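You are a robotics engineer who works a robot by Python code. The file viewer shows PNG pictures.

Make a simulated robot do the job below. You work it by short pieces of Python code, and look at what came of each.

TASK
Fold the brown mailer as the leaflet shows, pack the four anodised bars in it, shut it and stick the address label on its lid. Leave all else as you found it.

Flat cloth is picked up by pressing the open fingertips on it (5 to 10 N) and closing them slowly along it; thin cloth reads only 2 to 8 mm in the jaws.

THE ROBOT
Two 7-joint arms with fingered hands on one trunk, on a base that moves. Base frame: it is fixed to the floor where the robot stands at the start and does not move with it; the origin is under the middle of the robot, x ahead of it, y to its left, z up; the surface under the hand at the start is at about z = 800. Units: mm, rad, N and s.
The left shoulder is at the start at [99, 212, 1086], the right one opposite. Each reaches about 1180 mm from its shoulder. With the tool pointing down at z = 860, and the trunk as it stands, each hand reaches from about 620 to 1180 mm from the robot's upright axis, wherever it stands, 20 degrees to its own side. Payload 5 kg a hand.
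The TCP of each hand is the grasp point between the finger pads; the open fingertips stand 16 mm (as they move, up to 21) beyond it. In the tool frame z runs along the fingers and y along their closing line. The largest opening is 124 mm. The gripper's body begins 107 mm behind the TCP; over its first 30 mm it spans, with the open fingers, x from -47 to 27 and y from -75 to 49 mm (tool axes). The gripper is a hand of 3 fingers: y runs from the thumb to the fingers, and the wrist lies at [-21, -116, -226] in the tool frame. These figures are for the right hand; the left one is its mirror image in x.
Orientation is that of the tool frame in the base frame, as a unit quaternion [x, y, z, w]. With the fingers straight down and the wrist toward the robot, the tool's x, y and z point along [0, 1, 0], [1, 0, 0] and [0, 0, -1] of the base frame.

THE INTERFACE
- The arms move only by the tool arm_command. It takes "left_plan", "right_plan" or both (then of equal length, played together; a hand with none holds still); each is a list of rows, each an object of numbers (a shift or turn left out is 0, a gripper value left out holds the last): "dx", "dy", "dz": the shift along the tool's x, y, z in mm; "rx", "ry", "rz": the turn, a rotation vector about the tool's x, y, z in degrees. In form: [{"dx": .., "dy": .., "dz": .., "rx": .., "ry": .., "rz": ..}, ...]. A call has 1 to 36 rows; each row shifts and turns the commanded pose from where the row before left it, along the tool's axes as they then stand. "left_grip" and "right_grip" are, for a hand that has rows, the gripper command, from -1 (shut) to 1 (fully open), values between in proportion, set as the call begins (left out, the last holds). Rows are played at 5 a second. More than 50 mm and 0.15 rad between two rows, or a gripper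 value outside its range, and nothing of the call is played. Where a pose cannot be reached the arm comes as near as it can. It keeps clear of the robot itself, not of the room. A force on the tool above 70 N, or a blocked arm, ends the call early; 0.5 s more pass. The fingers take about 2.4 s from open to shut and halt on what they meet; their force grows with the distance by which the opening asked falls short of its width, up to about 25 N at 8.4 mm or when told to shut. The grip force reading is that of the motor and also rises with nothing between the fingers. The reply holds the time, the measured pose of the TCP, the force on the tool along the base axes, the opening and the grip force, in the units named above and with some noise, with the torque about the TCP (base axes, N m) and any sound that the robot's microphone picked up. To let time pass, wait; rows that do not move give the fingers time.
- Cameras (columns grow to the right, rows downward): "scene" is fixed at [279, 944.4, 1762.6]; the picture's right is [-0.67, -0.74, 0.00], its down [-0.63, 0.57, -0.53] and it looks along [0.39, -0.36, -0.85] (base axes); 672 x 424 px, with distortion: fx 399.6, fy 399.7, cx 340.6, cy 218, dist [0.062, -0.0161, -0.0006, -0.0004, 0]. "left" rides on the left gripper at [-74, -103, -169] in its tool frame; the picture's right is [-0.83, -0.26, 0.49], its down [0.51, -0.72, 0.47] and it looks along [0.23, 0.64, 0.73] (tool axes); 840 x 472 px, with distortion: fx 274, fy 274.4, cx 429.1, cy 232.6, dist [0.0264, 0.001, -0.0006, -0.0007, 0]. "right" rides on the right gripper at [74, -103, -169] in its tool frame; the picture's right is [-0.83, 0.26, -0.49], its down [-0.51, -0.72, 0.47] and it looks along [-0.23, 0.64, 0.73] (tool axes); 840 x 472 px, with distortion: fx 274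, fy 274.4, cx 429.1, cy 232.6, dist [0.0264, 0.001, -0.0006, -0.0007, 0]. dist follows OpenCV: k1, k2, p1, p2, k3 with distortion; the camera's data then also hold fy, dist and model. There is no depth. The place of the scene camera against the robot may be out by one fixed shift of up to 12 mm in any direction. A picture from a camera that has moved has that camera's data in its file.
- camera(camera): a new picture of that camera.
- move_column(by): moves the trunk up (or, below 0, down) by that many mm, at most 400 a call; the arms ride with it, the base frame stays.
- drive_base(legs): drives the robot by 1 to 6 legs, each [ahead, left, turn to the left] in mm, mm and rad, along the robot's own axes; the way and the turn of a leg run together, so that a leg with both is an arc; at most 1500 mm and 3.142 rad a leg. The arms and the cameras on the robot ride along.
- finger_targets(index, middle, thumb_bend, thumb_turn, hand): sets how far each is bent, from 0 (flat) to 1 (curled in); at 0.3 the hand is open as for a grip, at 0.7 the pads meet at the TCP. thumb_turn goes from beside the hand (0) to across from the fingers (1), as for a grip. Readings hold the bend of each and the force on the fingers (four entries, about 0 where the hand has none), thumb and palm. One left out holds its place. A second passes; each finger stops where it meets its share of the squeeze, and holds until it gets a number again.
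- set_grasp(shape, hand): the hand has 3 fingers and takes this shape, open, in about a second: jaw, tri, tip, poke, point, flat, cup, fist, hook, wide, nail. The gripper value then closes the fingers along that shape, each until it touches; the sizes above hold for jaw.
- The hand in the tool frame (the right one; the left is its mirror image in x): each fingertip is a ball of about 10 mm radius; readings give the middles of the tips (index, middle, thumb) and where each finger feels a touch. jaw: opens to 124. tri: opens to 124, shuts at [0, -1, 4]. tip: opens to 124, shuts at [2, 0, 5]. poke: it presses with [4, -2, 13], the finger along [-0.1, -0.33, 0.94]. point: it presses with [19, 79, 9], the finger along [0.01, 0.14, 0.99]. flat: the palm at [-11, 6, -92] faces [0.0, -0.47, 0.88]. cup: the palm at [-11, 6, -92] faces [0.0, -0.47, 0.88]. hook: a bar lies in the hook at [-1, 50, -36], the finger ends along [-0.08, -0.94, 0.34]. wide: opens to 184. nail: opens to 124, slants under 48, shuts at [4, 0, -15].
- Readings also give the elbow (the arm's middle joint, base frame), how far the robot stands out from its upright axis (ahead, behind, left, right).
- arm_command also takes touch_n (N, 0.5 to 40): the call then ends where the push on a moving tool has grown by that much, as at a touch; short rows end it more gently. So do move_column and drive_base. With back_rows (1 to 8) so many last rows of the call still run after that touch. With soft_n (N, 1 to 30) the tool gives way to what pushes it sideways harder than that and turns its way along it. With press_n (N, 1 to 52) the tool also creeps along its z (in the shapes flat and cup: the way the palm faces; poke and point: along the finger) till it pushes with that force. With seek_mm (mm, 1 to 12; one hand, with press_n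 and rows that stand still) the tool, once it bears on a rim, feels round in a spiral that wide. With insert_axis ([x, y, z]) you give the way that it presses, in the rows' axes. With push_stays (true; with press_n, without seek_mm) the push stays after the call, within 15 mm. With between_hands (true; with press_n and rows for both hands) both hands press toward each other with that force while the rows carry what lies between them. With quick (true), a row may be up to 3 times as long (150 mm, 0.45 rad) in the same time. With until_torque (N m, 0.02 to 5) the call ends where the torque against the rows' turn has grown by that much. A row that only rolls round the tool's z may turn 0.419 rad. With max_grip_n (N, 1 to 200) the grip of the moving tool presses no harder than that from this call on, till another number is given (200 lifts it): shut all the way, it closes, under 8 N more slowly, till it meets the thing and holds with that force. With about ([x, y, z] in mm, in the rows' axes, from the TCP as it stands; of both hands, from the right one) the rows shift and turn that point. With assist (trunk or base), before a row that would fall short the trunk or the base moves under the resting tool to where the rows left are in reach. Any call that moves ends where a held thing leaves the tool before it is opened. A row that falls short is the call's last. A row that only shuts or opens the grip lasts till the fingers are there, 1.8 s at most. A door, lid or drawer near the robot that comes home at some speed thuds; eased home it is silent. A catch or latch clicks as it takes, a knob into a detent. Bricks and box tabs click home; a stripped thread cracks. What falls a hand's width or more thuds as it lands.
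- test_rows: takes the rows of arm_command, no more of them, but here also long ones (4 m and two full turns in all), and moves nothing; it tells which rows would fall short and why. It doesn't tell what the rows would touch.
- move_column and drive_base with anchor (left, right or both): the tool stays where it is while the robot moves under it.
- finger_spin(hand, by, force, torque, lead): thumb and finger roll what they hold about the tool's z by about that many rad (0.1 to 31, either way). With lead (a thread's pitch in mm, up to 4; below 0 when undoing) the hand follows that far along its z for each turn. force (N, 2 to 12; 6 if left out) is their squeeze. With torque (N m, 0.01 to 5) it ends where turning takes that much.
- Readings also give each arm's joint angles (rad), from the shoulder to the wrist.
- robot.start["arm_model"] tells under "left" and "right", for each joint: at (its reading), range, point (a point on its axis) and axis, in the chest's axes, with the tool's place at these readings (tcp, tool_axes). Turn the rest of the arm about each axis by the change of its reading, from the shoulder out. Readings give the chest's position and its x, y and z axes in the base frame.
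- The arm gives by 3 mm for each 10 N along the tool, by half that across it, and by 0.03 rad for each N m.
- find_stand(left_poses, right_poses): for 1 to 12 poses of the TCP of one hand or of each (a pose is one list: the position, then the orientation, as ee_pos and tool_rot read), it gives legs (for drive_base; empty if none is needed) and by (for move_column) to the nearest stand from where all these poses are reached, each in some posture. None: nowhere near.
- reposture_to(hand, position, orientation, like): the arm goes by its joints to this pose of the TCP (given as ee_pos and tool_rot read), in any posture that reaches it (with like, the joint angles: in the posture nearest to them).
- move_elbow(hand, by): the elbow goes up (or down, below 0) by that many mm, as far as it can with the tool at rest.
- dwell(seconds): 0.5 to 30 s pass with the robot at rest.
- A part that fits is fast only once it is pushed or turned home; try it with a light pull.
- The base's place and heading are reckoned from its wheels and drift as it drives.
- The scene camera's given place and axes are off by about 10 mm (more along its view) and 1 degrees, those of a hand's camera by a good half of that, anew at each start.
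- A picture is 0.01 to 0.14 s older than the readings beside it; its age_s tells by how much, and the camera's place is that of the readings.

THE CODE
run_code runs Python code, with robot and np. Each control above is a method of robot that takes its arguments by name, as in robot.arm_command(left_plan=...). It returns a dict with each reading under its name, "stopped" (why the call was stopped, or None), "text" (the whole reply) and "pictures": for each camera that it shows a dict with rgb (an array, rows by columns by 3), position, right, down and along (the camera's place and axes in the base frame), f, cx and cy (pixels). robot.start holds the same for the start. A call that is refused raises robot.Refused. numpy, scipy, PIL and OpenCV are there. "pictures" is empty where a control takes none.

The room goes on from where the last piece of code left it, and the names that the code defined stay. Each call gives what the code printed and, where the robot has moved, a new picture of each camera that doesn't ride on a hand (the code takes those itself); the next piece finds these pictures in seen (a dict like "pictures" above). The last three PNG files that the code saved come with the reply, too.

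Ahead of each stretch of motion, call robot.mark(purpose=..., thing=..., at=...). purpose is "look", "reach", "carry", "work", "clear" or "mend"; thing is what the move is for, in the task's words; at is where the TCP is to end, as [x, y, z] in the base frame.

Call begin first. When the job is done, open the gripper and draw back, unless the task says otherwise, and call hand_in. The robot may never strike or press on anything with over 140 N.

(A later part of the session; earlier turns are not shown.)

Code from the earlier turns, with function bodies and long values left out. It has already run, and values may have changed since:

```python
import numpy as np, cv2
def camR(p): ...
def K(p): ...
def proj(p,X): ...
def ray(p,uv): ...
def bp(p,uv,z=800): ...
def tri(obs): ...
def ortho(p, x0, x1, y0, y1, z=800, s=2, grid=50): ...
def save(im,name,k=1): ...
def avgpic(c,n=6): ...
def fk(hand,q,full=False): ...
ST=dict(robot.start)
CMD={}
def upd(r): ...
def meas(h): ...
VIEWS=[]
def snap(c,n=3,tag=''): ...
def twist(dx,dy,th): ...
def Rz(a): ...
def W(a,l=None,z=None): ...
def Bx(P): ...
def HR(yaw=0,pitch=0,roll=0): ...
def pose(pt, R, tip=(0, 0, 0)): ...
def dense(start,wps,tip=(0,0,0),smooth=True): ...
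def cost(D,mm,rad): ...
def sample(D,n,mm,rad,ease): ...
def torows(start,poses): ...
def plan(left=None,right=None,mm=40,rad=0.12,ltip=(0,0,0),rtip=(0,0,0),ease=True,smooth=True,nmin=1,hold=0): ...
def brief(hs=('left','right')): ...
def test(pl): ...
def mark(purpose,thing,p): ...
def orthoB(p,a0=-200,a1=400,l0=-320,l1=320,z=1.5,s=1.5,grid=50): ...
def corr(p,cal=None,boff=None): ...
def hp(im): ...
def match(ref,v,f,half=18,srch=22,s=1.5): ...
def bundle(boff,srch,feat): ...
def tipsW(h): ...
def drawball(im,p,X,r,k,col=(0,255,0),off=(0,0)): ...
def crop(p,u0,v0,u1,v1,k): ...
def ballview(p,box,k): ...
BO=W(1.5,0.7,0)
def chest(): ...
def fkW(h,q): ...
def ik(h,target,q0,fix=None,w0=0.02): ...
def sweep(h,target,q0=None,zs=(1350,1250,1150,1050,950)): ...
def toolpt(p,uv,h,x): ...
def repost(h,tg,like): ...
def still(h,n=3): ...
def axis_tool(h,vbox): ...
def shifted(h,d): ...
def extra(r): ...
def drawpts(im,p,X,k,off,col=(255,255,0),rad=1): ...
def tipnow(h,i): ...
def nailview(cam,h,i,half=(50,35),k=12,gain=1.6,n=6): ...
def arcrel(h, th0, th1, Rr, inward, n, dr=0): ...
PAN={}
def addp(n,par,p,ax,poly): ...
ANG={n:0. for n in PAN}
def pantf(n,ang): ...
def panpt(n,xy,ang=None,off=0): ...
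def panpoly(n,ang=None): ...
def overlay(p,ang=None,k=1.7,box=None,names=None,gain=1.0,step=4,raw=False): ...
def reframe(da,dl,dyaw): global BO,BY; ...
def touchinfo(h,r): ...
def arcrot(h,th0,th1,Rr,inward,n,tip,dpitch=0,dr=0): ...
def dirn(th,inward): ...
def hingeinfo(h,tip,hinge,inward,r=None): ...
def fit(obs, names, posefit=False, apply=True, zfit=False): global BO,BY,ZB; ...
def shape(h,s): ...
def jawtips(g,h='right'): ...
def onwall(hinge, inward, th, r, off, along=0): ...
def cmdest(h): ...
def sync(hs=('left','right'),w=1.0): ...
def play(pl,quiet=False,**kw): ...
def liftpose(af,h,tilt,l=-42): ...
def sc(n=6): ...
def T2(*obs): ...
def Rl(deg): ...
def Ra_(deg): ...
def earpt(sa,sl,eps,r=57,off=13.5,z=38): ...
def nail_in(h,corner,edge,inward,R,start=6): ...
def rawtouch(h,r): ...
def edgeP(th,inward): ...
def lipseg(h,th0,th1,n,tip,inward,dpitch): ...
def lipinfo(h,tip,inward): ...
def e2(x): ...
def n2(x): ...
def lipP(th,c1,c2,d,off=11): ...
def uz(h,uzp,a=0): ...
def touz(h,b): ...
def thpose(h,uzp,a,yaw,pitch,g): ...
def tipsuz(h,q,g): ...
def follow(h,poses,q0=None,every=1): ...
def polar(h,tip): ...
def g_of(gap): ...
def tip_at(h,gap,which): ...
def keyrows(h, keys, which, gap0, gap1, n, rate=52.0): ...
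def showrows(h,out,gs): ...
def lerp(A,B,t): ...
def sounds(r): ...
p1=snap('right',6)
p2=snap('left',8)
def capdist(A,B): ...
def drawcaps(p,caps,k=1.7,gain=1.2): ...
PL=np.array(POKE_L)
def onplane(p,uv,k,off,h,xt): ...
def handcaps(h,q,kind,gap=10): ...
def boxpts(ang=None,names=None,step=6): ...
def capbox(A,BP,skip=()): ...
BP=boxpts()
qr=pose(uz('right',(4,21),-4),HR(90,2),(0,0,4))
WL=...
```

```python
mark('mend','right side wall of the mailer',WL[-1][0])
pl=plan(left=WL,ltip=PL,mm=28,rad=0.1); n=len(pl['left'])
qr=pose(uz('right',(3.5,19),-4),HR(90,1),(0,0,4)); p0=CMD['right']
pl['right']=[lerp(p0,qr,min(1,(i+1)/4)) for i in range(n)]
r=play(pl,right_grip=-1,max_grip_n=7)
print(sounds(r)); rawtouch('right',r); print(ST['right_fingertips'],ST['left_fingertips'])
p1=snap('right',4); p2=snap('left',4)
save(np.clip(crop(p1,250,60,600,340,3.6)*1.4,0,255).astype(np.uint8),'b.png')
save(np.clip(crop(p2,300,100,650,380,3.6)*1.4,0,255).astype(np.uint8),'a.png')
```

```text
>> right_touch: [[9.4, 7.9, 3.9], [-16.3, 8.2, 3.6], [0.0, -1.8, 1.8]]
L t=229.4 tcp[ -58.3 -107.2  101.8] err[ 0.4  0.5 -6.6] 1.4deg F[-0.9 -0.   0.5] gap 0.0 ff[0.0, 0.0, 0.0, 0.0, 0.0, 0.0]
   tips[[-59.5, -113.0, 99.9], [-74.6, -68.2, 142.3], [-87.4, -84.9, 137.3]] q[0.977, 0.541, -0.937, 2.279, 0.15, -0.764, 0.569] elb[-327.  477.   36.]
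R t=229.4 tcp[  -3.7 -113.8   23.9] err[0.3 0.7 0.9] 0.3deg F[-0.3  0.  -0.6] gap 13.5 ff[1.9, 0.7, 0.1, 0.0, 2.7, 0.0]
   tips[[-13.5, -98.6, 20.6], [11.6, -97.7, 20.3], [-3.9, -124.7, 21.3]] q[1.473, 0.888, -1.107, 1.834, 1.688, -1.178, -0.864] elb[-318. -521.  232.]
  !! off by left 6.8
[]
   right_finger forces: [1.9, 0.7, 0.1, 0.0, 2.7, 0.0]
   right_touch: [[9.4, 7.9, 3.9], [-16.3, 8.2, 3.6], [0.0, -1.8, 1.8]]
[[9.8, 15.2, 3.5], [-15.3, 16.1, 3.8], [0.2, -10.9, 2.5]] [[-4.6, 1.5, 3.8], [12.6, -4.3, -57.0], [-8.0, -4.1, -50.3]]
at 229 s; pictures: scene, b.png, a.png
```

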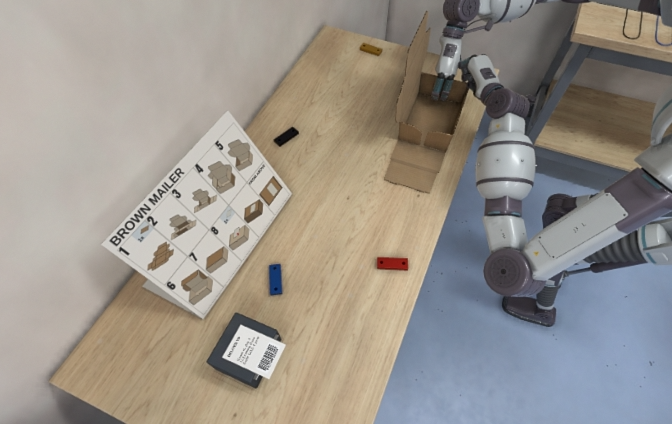

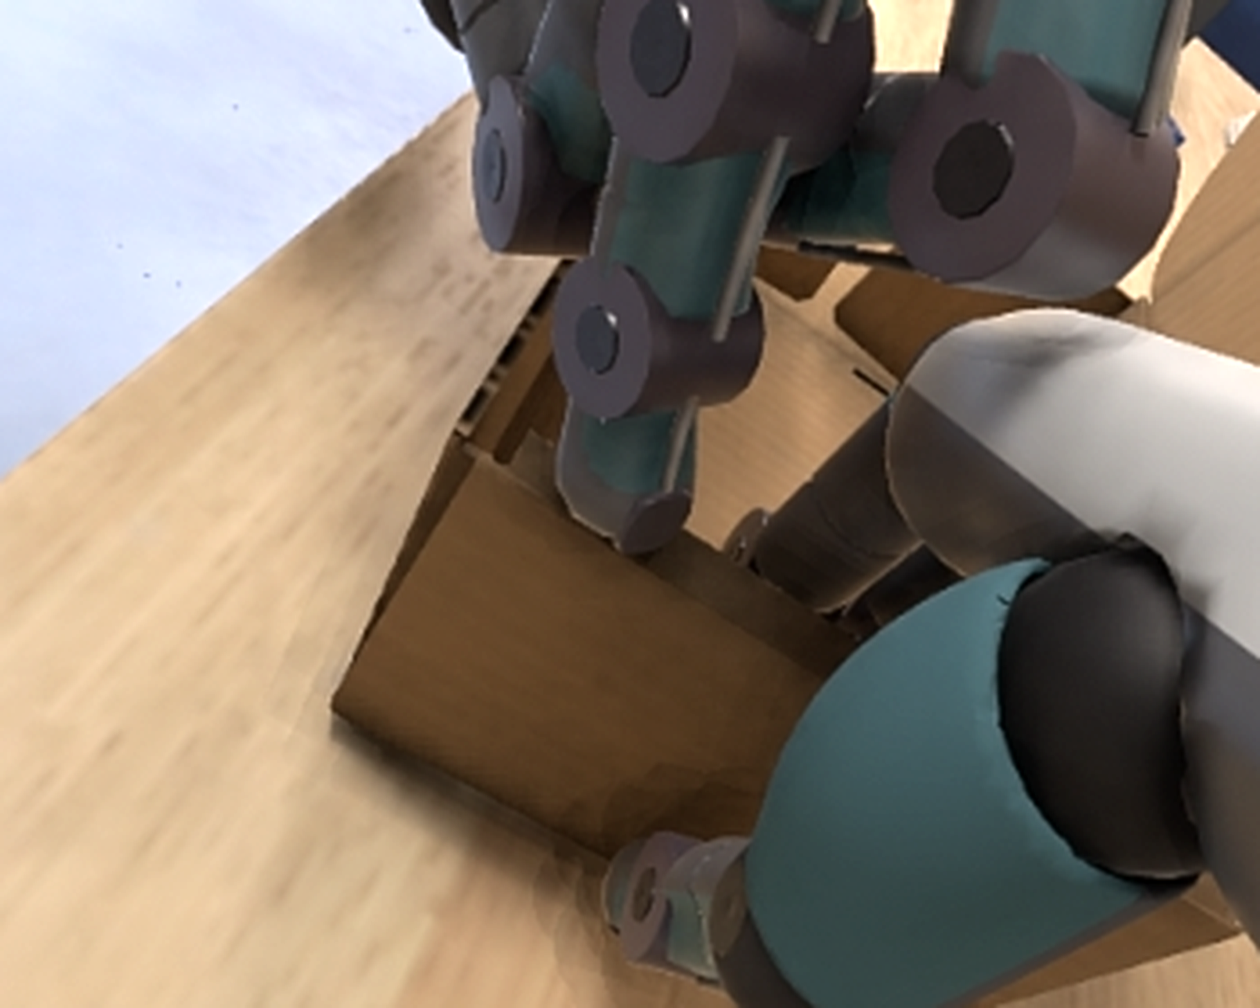

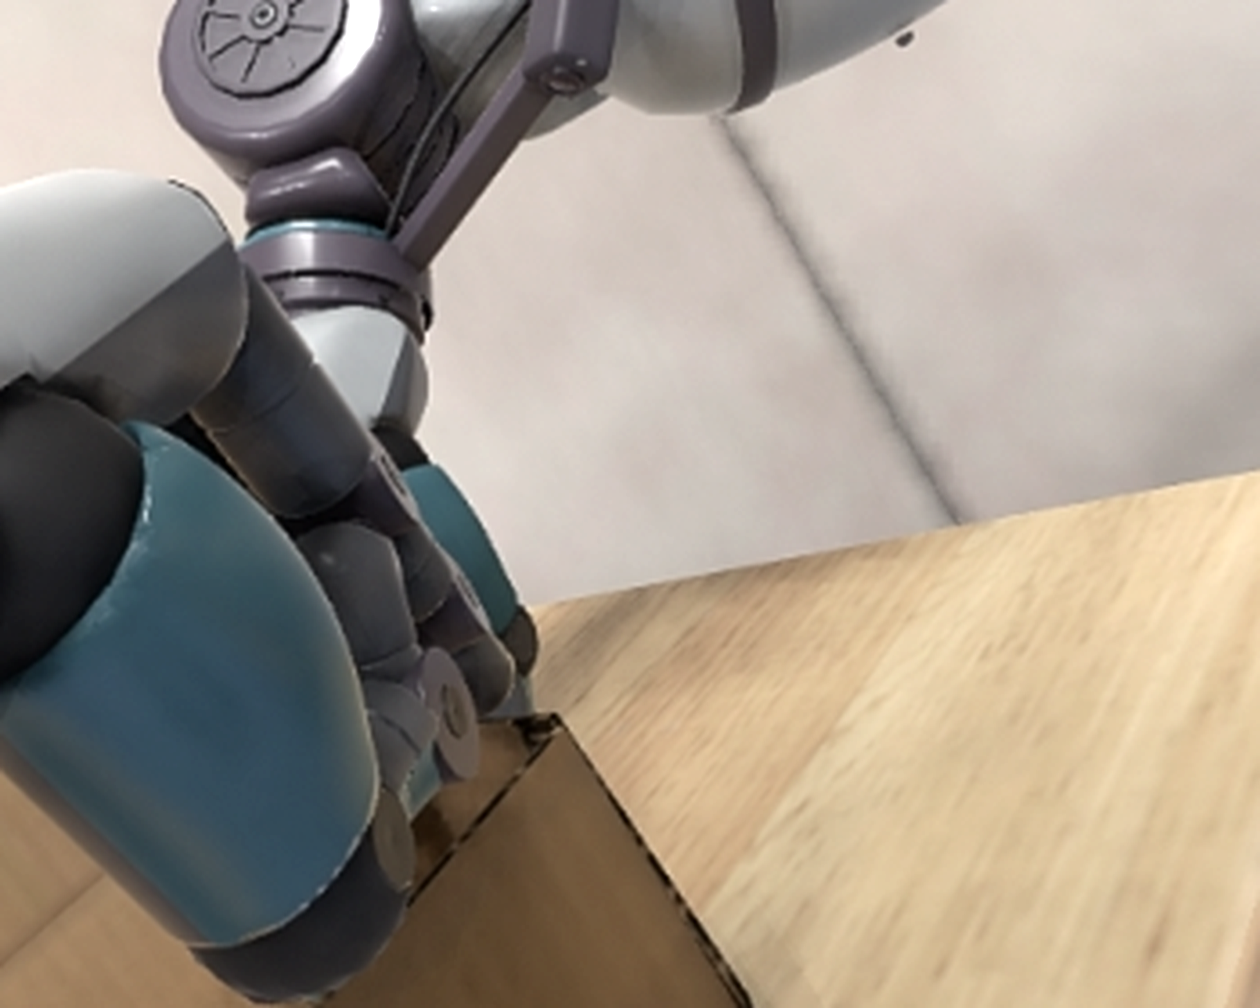

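```python
def bpB(p,uv,k,off,z): return Bx(bp(corr(p),np.array(uv)/k-0.5+np.array(off),BO[2]+z)).reshape(-1,3)[0].round(1)
print(bpB(p1,(535,430),3.6,(250,60),88),bpB(p1,(478,458),3.6,(250,60),84),bpB(p1,(333,712),3.6,(250,60),1),bpB(p1,(855,640),3.6,(250,60),88))
Sa=sc(8); save(overlay(Sa,k=7,box=(370,40,500,200),step=6),'c.png')
```

```text
[ -74.5 -105.4   88. ] [ -79.5 -112.8   84. ] [ -77.9 -115.4    1. ] [ -13.  -106.4   88. ]
at 229 s; pictures: c.png
```

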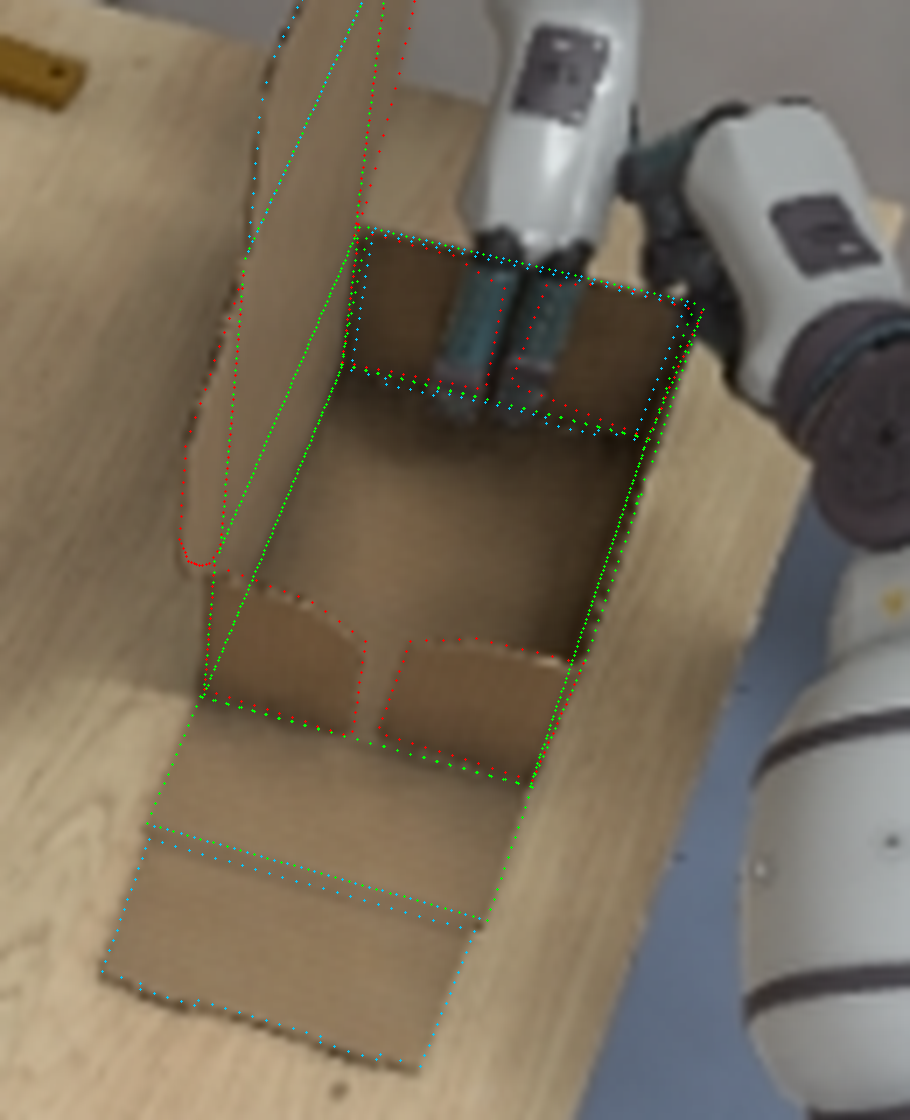

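```python
print('left ball in right cam px',(proj(corr(p1),tipsW('left')[0])[0]+0.5-np.array([250,60]))*3.6, bpB(p1,(612,482),3.6,(250,60),99))
reframe(0,4,0)
sync(['left'])
tg=pose((-58,-111.5,98.5),HR(-50,42),PL)
mark('work','right side wall of the mailer',tg[0])
p0=CMD['left']
rows=[lerp(p0,tg,t) for t in (0.5,1)]+[tg]*7
r=play({'left':rows},press_n=20,insert_axis=axis_tool('left',(0,0,-1)),push_stays=True)
print(sounds(r)); rawtouch('left',r); touchinfo('left',r); brief(['right'])
p1=snap('right',4)
save(np.clip(crop(p1,330,130,500,260,7)*1.6,0,255).astype(np.uint8),'b.png')
```

```text
left ball in right cam px [643.71843684 468.03620391] [ -62.6 -117.9   99. ]
  >> left_mean force: [-0.71, -3.37, 17.51] | left_still pressing with: 20 | left_touch: [[-2.7, -1.6, 8.0], -, -] | right_mean force: [0.97, 2.03, -2.63] | right_touch: [[8.8, 8.2, 3.5], [-16.4, 6.2, 4.5], [-0.6, -2.3, 1.7]]
L t=231.7 tcp[ -58.3 -107.8   92. ] err[-1.6 -1.1 -8.9] 1.3deg F[-0.1 -3.9 22.1] gap 0.0 ff[21.8, 0.0, 0.1, 0.1, 0.0, 0.1]
   tips[[-58.0, -113.9, 90.9], [-75.6, -67.2, 130.5], [-88.4, -84.1, 125.8]] q[0.929, 0.552, -0.923, 2.262, 0.112, -0.677, 0.569] elb[-346.  479.   28.]
[]
   left_mean force: [-0.71, -3.37, 17.51]
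   left_finger forces: [21.8, 0.0, 0.1, 0.1, 0.0, 0.1]
   left_touch: [[-2.7, -1.6, 8.0], -, -]
  touch left 0 rel ball (box axes) [ 0.4  1.1 -5.8] at [ -57.6 -112.8   85.1]
R t=231.7 tcp[  -4.9 -117.2   23.5] err[-1.1  1.1 -0. ] 0.2deg F[ 1.7  1.2 -2.7] gap 12.5 ff[2.8, 1.3, 0.1, 0.0, 2.2, 0.1]
   tips[[-14.0, -102.0, 19.2], [10.4, -101.0, 19.9], [-5.1, -128.0, 20.9]] q[1.473, 0.888, -1.107, 1.833, 1.688, -1.176, -0.866] elb[-317. -525.  233.]
at 232 s; pictures: scene, b.png
```

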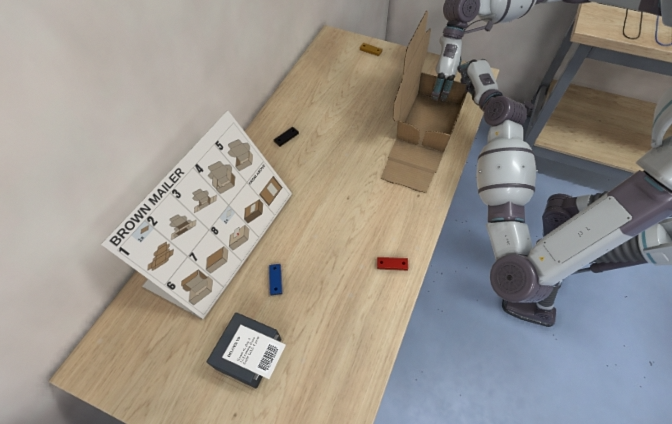

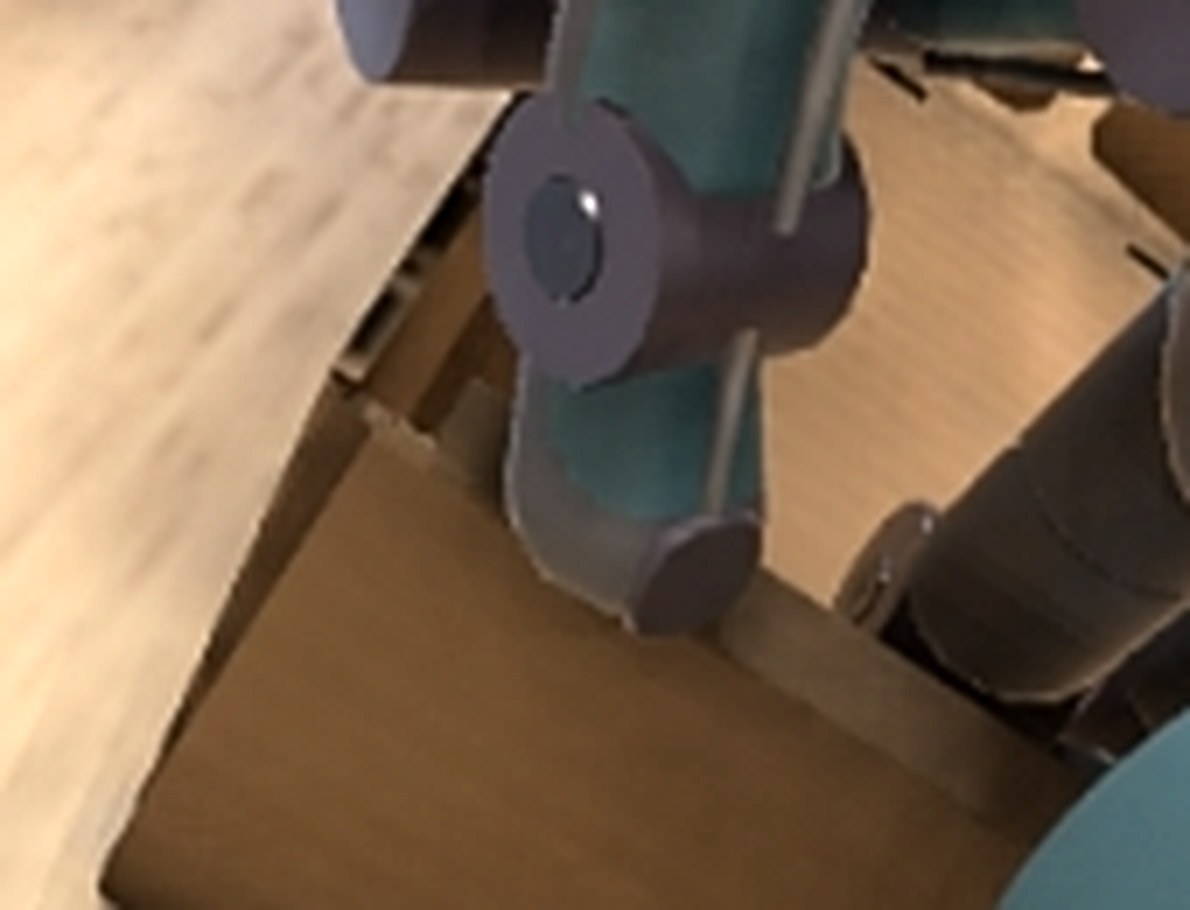

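```python
sync(['right'])
mark('work','right side wall of the mailer',CMD['right'][0])
r=play(still('right',5),right_grip=-1,max_grip_n=200)
print(sounds(r)); rawtouch('right',r); touchinfo('right',r); print(ST['right_fingertips']); brief(['left'])
p1=snap('right',4)
save(np.clip(crop(p1,330,130,500,260,7)*1.6,0,255).astype(np.uint8),'b.png')
Sa=sc(8); save(overlay(Sa,k=7,box=(370,40,500,200),step=6),'c.png')
```

```text
>> left_mean force: [1.98, -3.58, 21.45] | left_still pressing with: 20 | left_touch: [[-2.9, -2.5, 7.3], -, -] | right_mean force: [0.29, 1.82, -3.75] | right_touch: [[8.2, 7.8, 3.9], [-15.5, 7.7, 3.4], [-0.3, -1.8, 2.6]]
R t=233.2 tcp[  -4.9 -117.4   23.1] err[ 0.3 -0.  -1.2] 0.0deg F[ 2.1  2.6 -3. ] gap 11.5 ff[12.6, 6.6, 0.0, 0.1, 17.4, 0.0]
   tips[[-12.7, -102.6, 19.5], [10.2, -102.8, 20.1], [-5.0, -126.8, 21.0]] q[1.471, 0.888, -1.107, 1.833, 1.688, -1.176, -0.866] elb[-317. -525.  233.]
[]
   right_mean force: [0.29, 1.82, -3.75]
   right_finger forces: [12.6, 6.6, 0.0, 0.1, 17.4, 0.0]
   right_touch: [[8.2, 7.8, 3.9], [-15.5, 7.7, 3.4], [-0.3, -1.8, 2.6]]
  touch right 0 rel ball (box axes) [-0.4 -6.9 -0.2] at [ -13.1 -109.5   19.3]
  touch right 1 rel ball (box axes) [ 0.4 -6.8 -0.3] at [  10.6 -109.6   19.8]
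  touch right 2 rel ball (box axes) [ 0.4  7.6 -0.5] at [  -4.6 -119.1   20.5]
[[7.8, 14.7, 3.8], [-15.1, 14.5, 3.2], [0.1, -9.4, 2.0]]
L t=233.2 tcp[ -58.  -108.2   92.5] err[-0.7  0.1  5.4] 0.0deg F[ 1.3 -5.2 21.8] gap 0.0 ff[21.2, 0.0, 0.0, 0.0, 0.0, 0.1]
   tips[[-58.8, -113.5, 90.5], [-75.3, -67.7, 131.0], [-88.7, -83.7, 125.9]] q[0.93, 0.55, -0.923, 2.262, 0.113, -0.681, 0.569] elb[-348.  476.   29.]
at 233 s; pictures: scene, b.png, c.png
```

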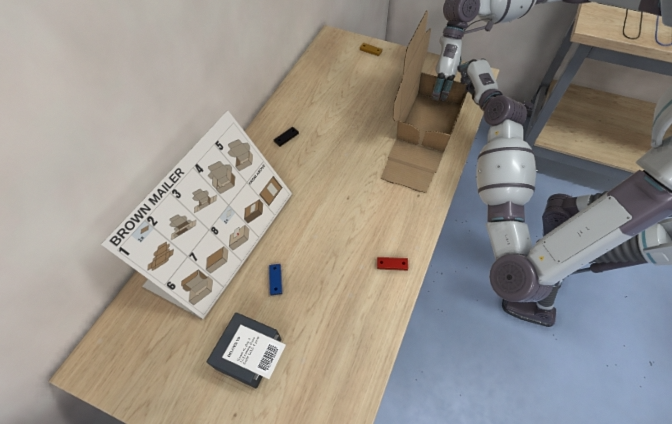

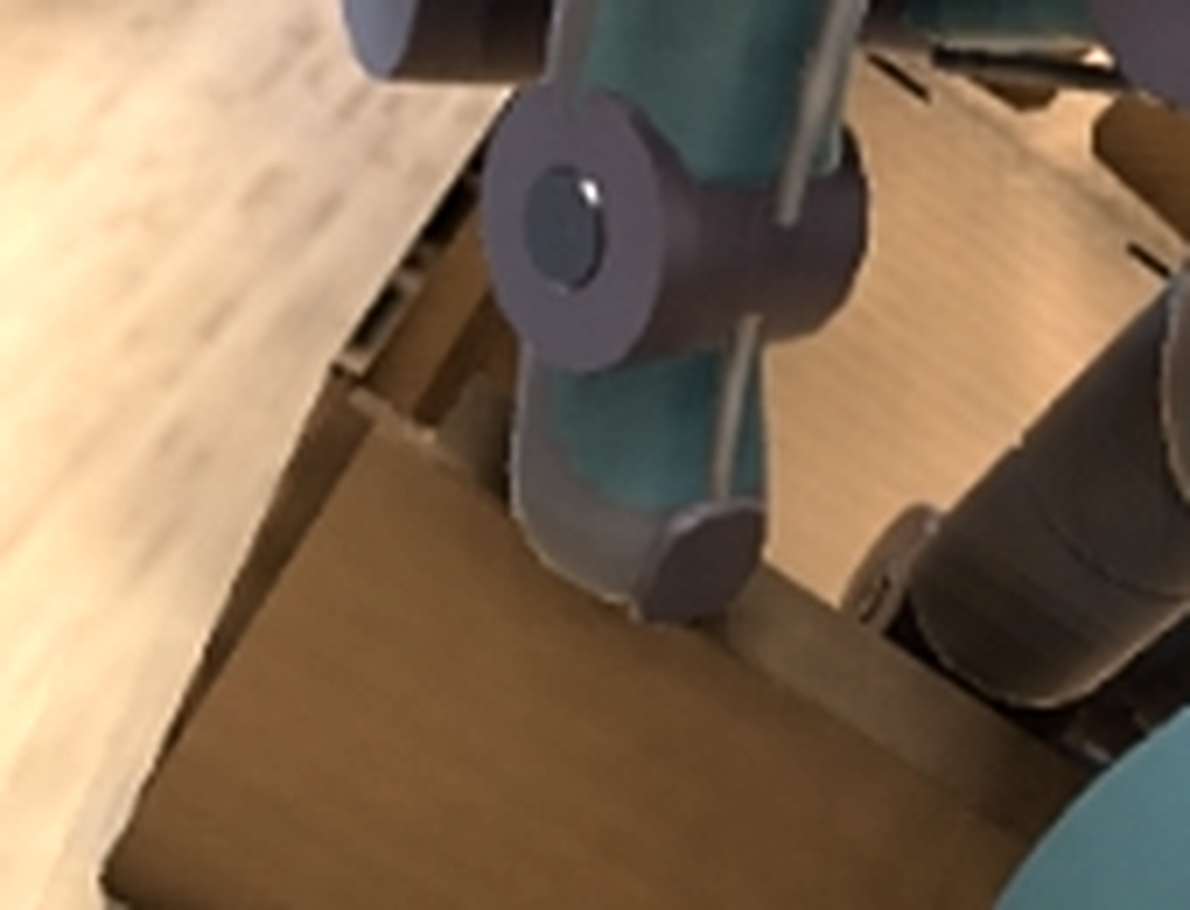

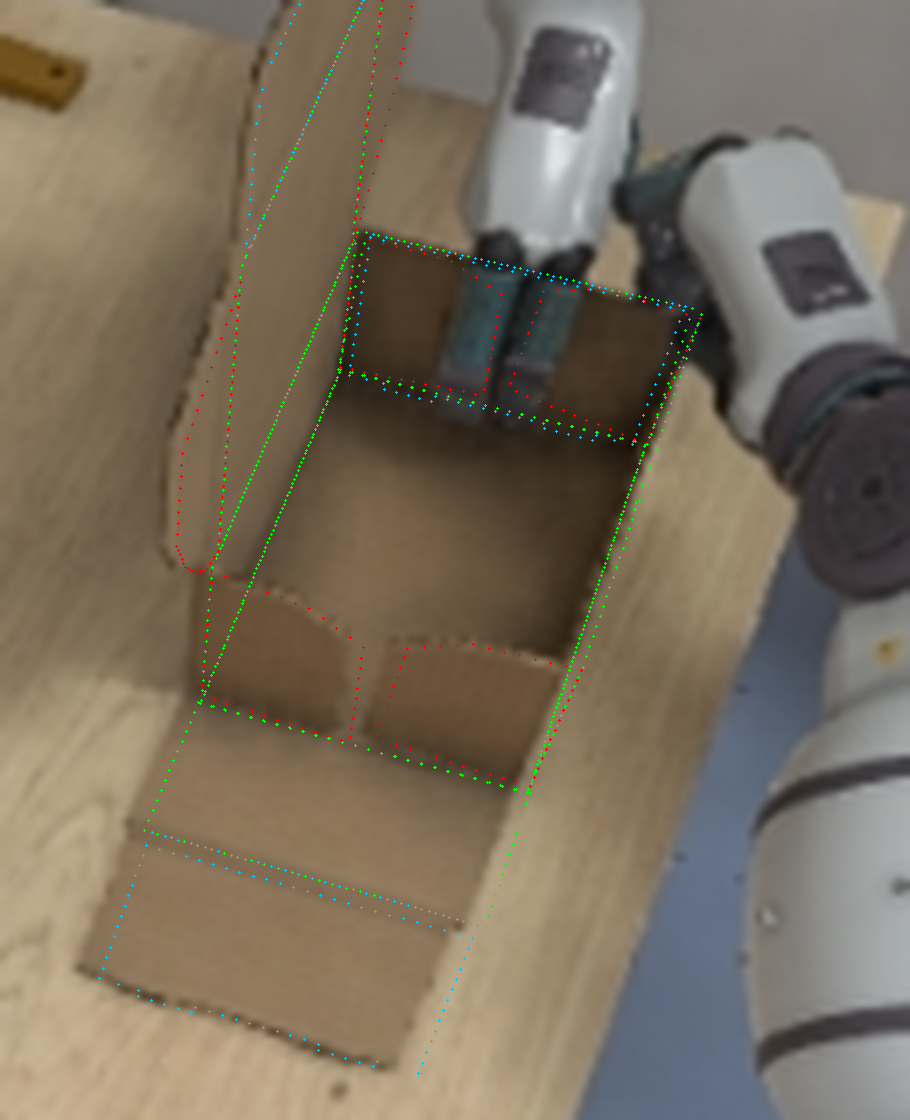

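```python
p1=snap('right',10); p2=snap('left',10)
save(np.clip(crop(p1,365,168,425,218,20)*2.2,0,255).astype(np.uint8),'b.png')
save(np.clip(crop(p2,405,275,485,345,15)*1.8,0,255).astype(np.uint8),'a.png')
save(np.clip(crop(p1,555,280,635,350,15)*1.9,0,255).astype(np.uint8),'c.png')
print(Bx(corr(p1)['position']).round(1),Bx(corr(p2)['position']).round(1))
print(robot.start.keys())
```

```text
[ -79.2 -221.   191.5] [-240.3   -7.   145.5]
dict_keys(['stopped', 'text', 'time_s', 'left_ee_pos', 'left_tool_rot', 'left_contact_force', 'left_ft_torque', 'left_finger_gap', 'left_gripper_force', 'left_shape', 'left_bend', 'left_finger forces', 'left_fingertips', 'left_joint angles', 'left_elbow', 'right_ee_pos', 'right_tool_rot', 'right_contact_force', 'right_ft_torque', 'right_finger_gap', 'right_gripper_force', 'right_shape', 'right_bend', 'right_finger forces', 'right_fingertips', 'right_joint angles', 'right_elbow', 'trunk travel left (down, up)', 'robot x, y, heading', 'stands out', 'chest position', 'chest axes', 'pictures', 'arm_model'])
at 233 s; pictures: b.png, a.png, c.png
```

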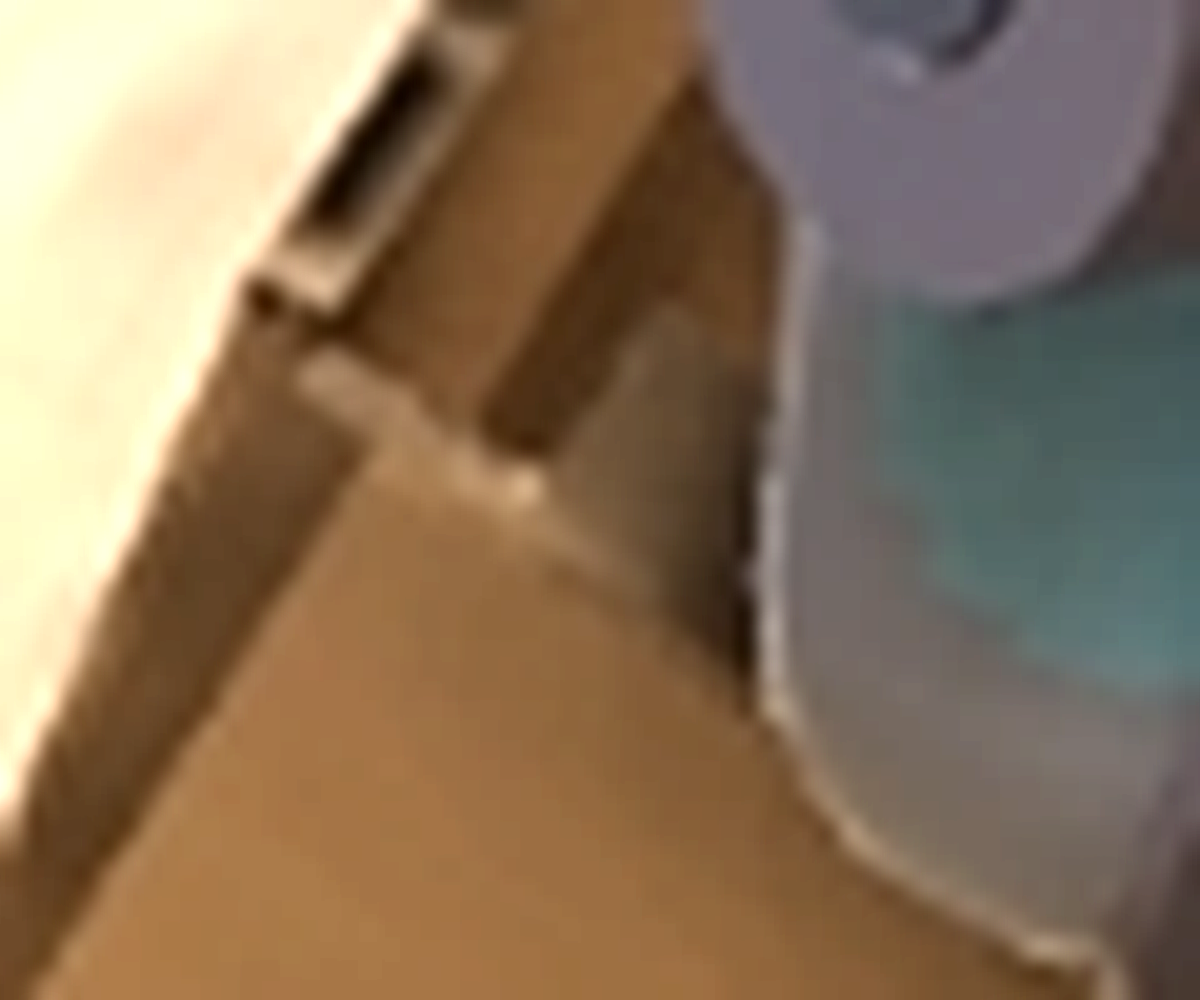

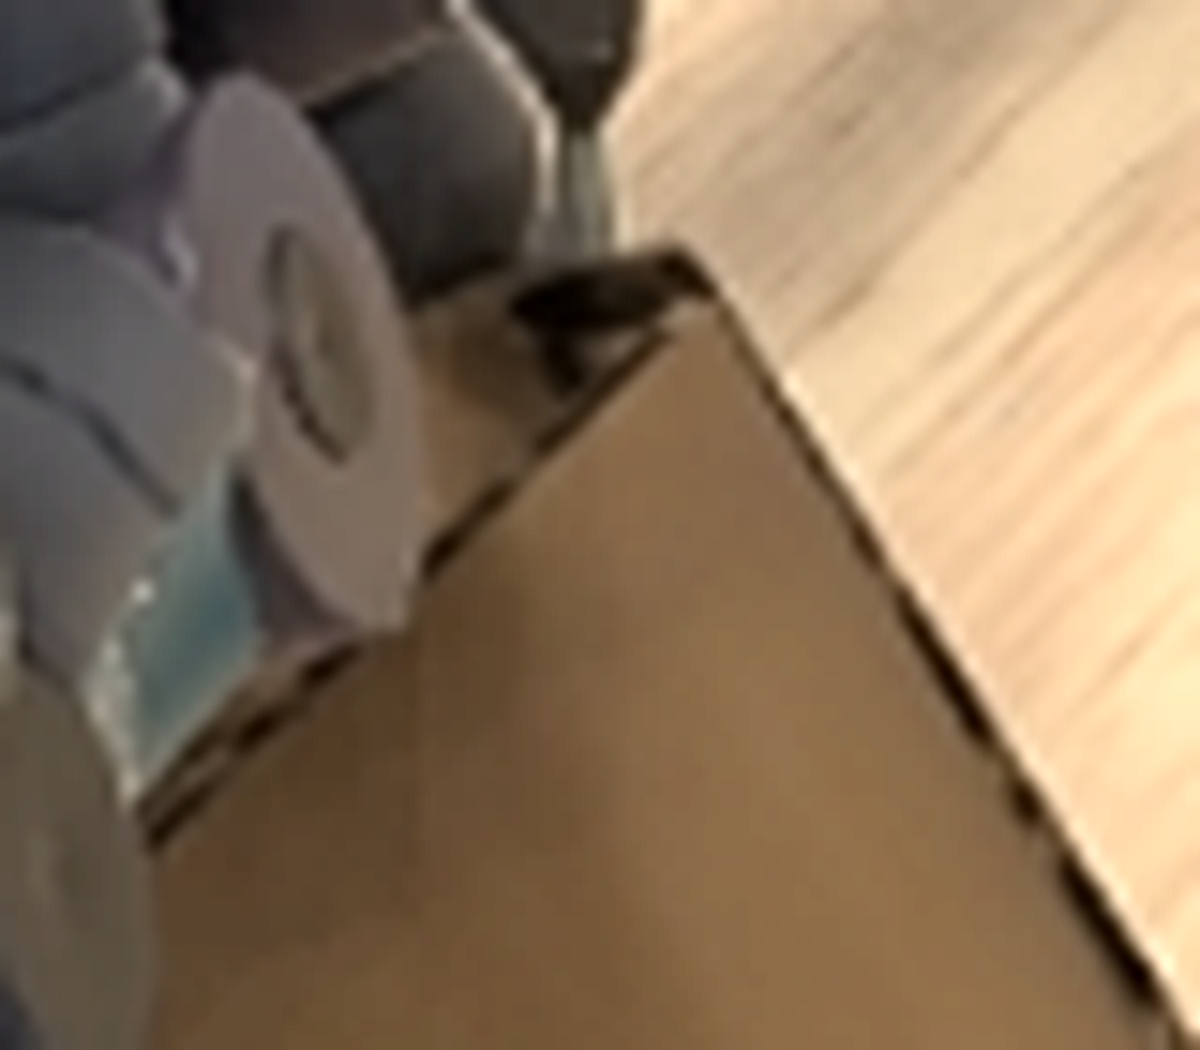

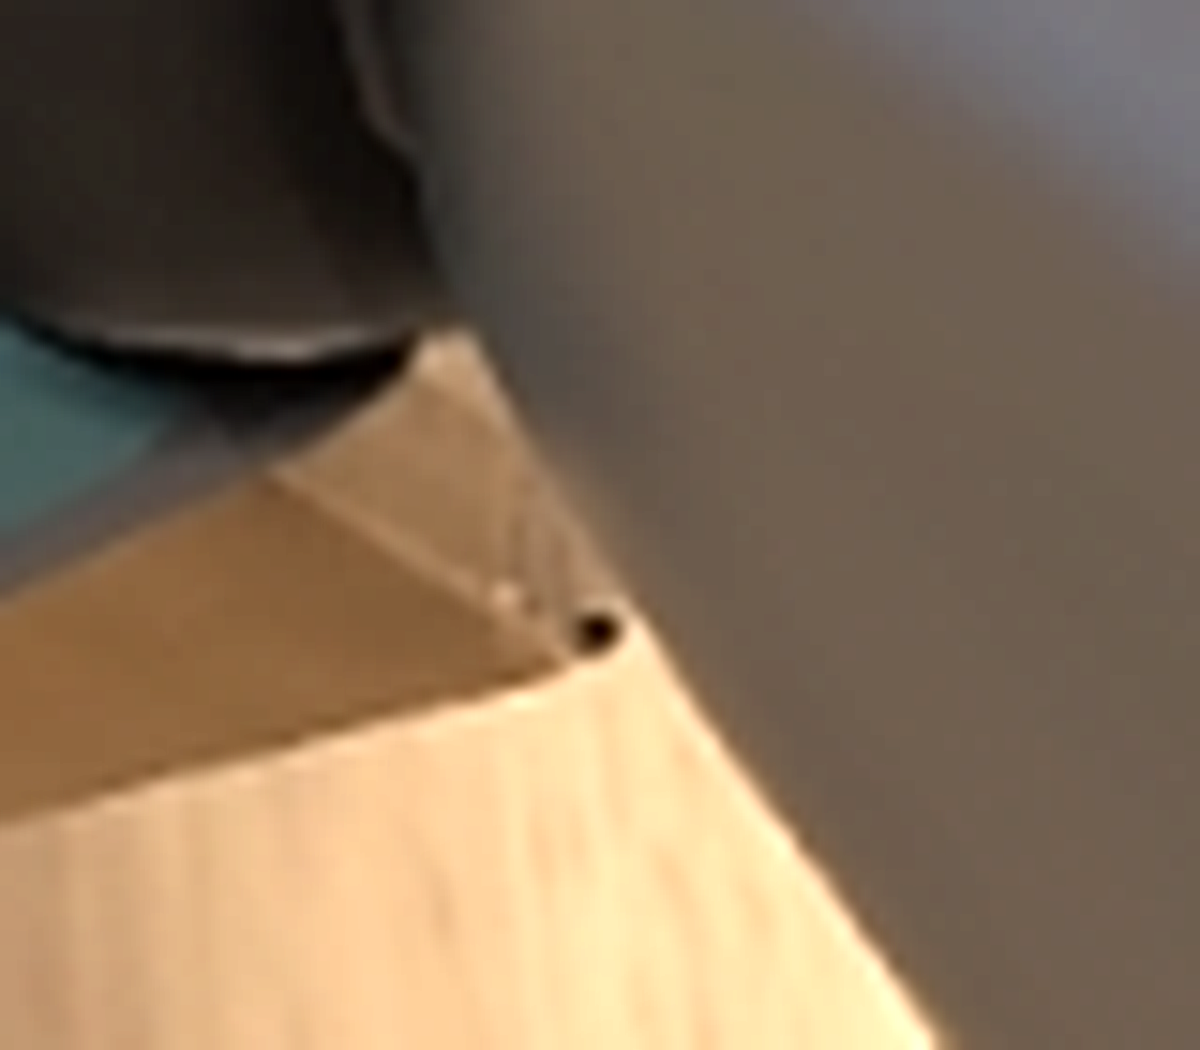

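```python
print('c2 corner',T2((p1,(665,300),20,(365,168)),(p2,(512,290),15,(405,275))))
print('outer top',T2((p1,(372,450),20,(365,168)),(p2,(690,252),15,(405,275))))
print('front top',T2((p1,(255,275),20,(365,168)),(p2,(712,298),15,(405,275))))
Tl=tipsW('left')[0]
def circ(im,p,X,rad,k,off,col=(0,255,0)):
    c=corr(p); zc=(X-c['position'])@c['along']; d=X-c['position']; d=d/np.linalg.norm(d)
    e1=np.cross(d,[0,0,1.]); e1/=np.linalg.norm(e1); e2_=np.cross(d,e1)
    for t in np.linspace(0,2*np.pi,60):
        u=(proj(c,X+rad*(np.cos(t)*e1+np.sin(t)*e2_))[0]+0.5-np.array(off))*k; cv2.circle(im,(int(u[0]),int(u[1])),2,col,-1)
im=np.clip(crop(p2,405,265,485,335,15)*1.8,0,255).astype(np.uint8); circ(im,p2,Tl,10,15,(405,265)); save(im,'a.png')
im=np.clip(crop(p1,365,160,465,240,12)*2.0,0,255).astype(np.uint8); circ(im,p1,Tl,10,12,(365,160)); save(im,'b.png')
print(Bx(Tl).round(1))
```

```text
c2 corner (array([ -73. , -108.7,   87.4]), [[0.3, -0.1], [0.2, 0.0]])
outer top (array([ -77.5, -115.9,   83.9]), [[0.7, -0.2], [0.5, 0.0]])
front top (array([ -82.5, -112.2,   83.5]), [[0.6, -0.2], [0.5, 0.0]])
[ -58.8 -113.5   90.5]
at 233 s; pictures: a.png, b.png
```

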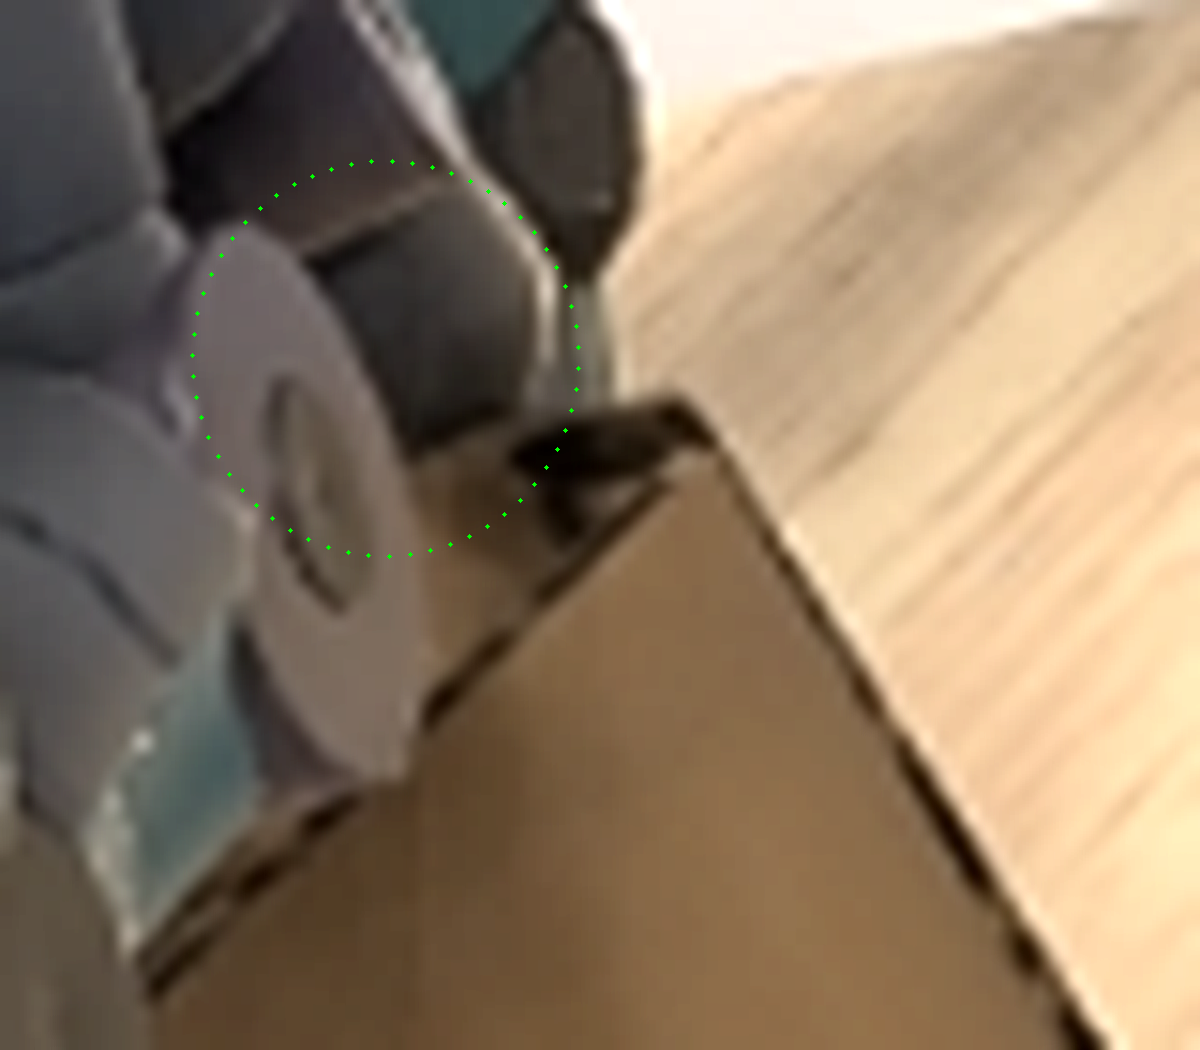

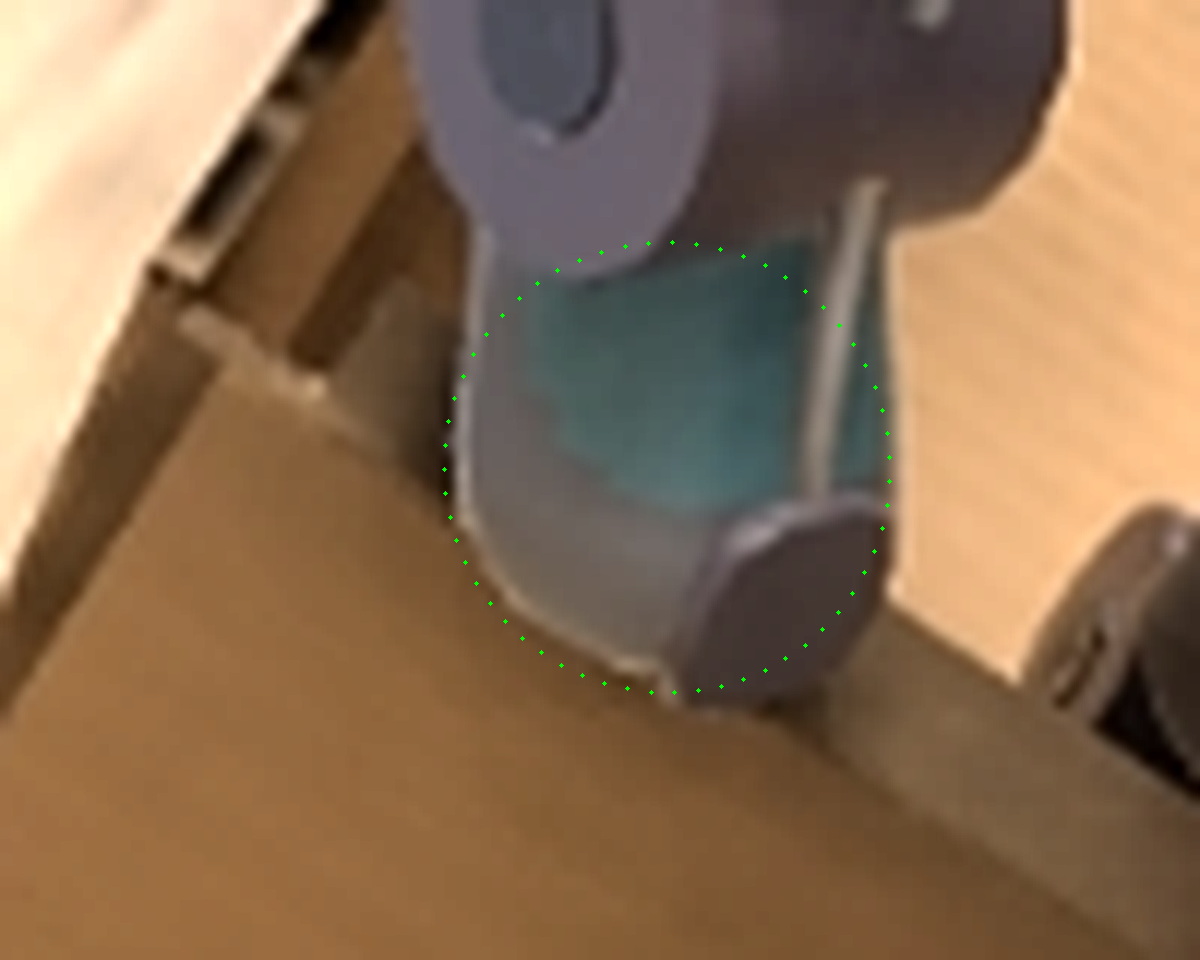

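```python
cn=[(229,110),(292,193),(203,318),(103,246)]
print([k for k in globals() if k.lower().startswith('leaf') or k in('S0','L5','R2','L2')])
S=sc(16)
im=crop(S,95,100,300,325,5.5); save(im,'a.png')
# which stored hand views see the leaflet largest
c=corr(S); A=bp(c,np.array([[292,193.],[203,318.]]),801)
ctr=A.mean(0)+np.array([30,20,90.])
res=[]
for i,v in enumerate(VIEWS):
    d=ctr-v['position']; z=d@v['along']
    if z>50:
        u=proj(v,ctr)[0]
        if 0<u[0]<840 and 0<u[1]<472: res.append((round(z),round(np.linalg.norm(d)),i,v['cam'],u.round().tolist()))
print(sorted(res)[:12])
```

```text
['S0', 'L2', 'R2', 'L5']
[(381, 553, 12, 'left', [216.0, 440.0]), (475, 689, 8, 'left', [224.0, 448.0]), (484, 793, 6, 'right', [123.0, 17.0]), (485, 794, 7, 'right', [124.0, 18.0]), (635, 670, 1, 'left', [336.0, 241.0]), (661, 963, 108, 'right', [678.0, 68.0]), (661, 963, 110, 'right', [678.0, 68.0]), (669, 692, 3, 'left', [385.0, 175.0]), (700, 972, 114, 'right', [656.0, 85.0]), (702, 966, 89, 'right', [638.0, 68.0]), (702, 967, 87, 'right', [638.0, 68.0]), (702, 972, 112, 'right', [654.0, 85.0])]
at 233 s; pictures: a.png
```

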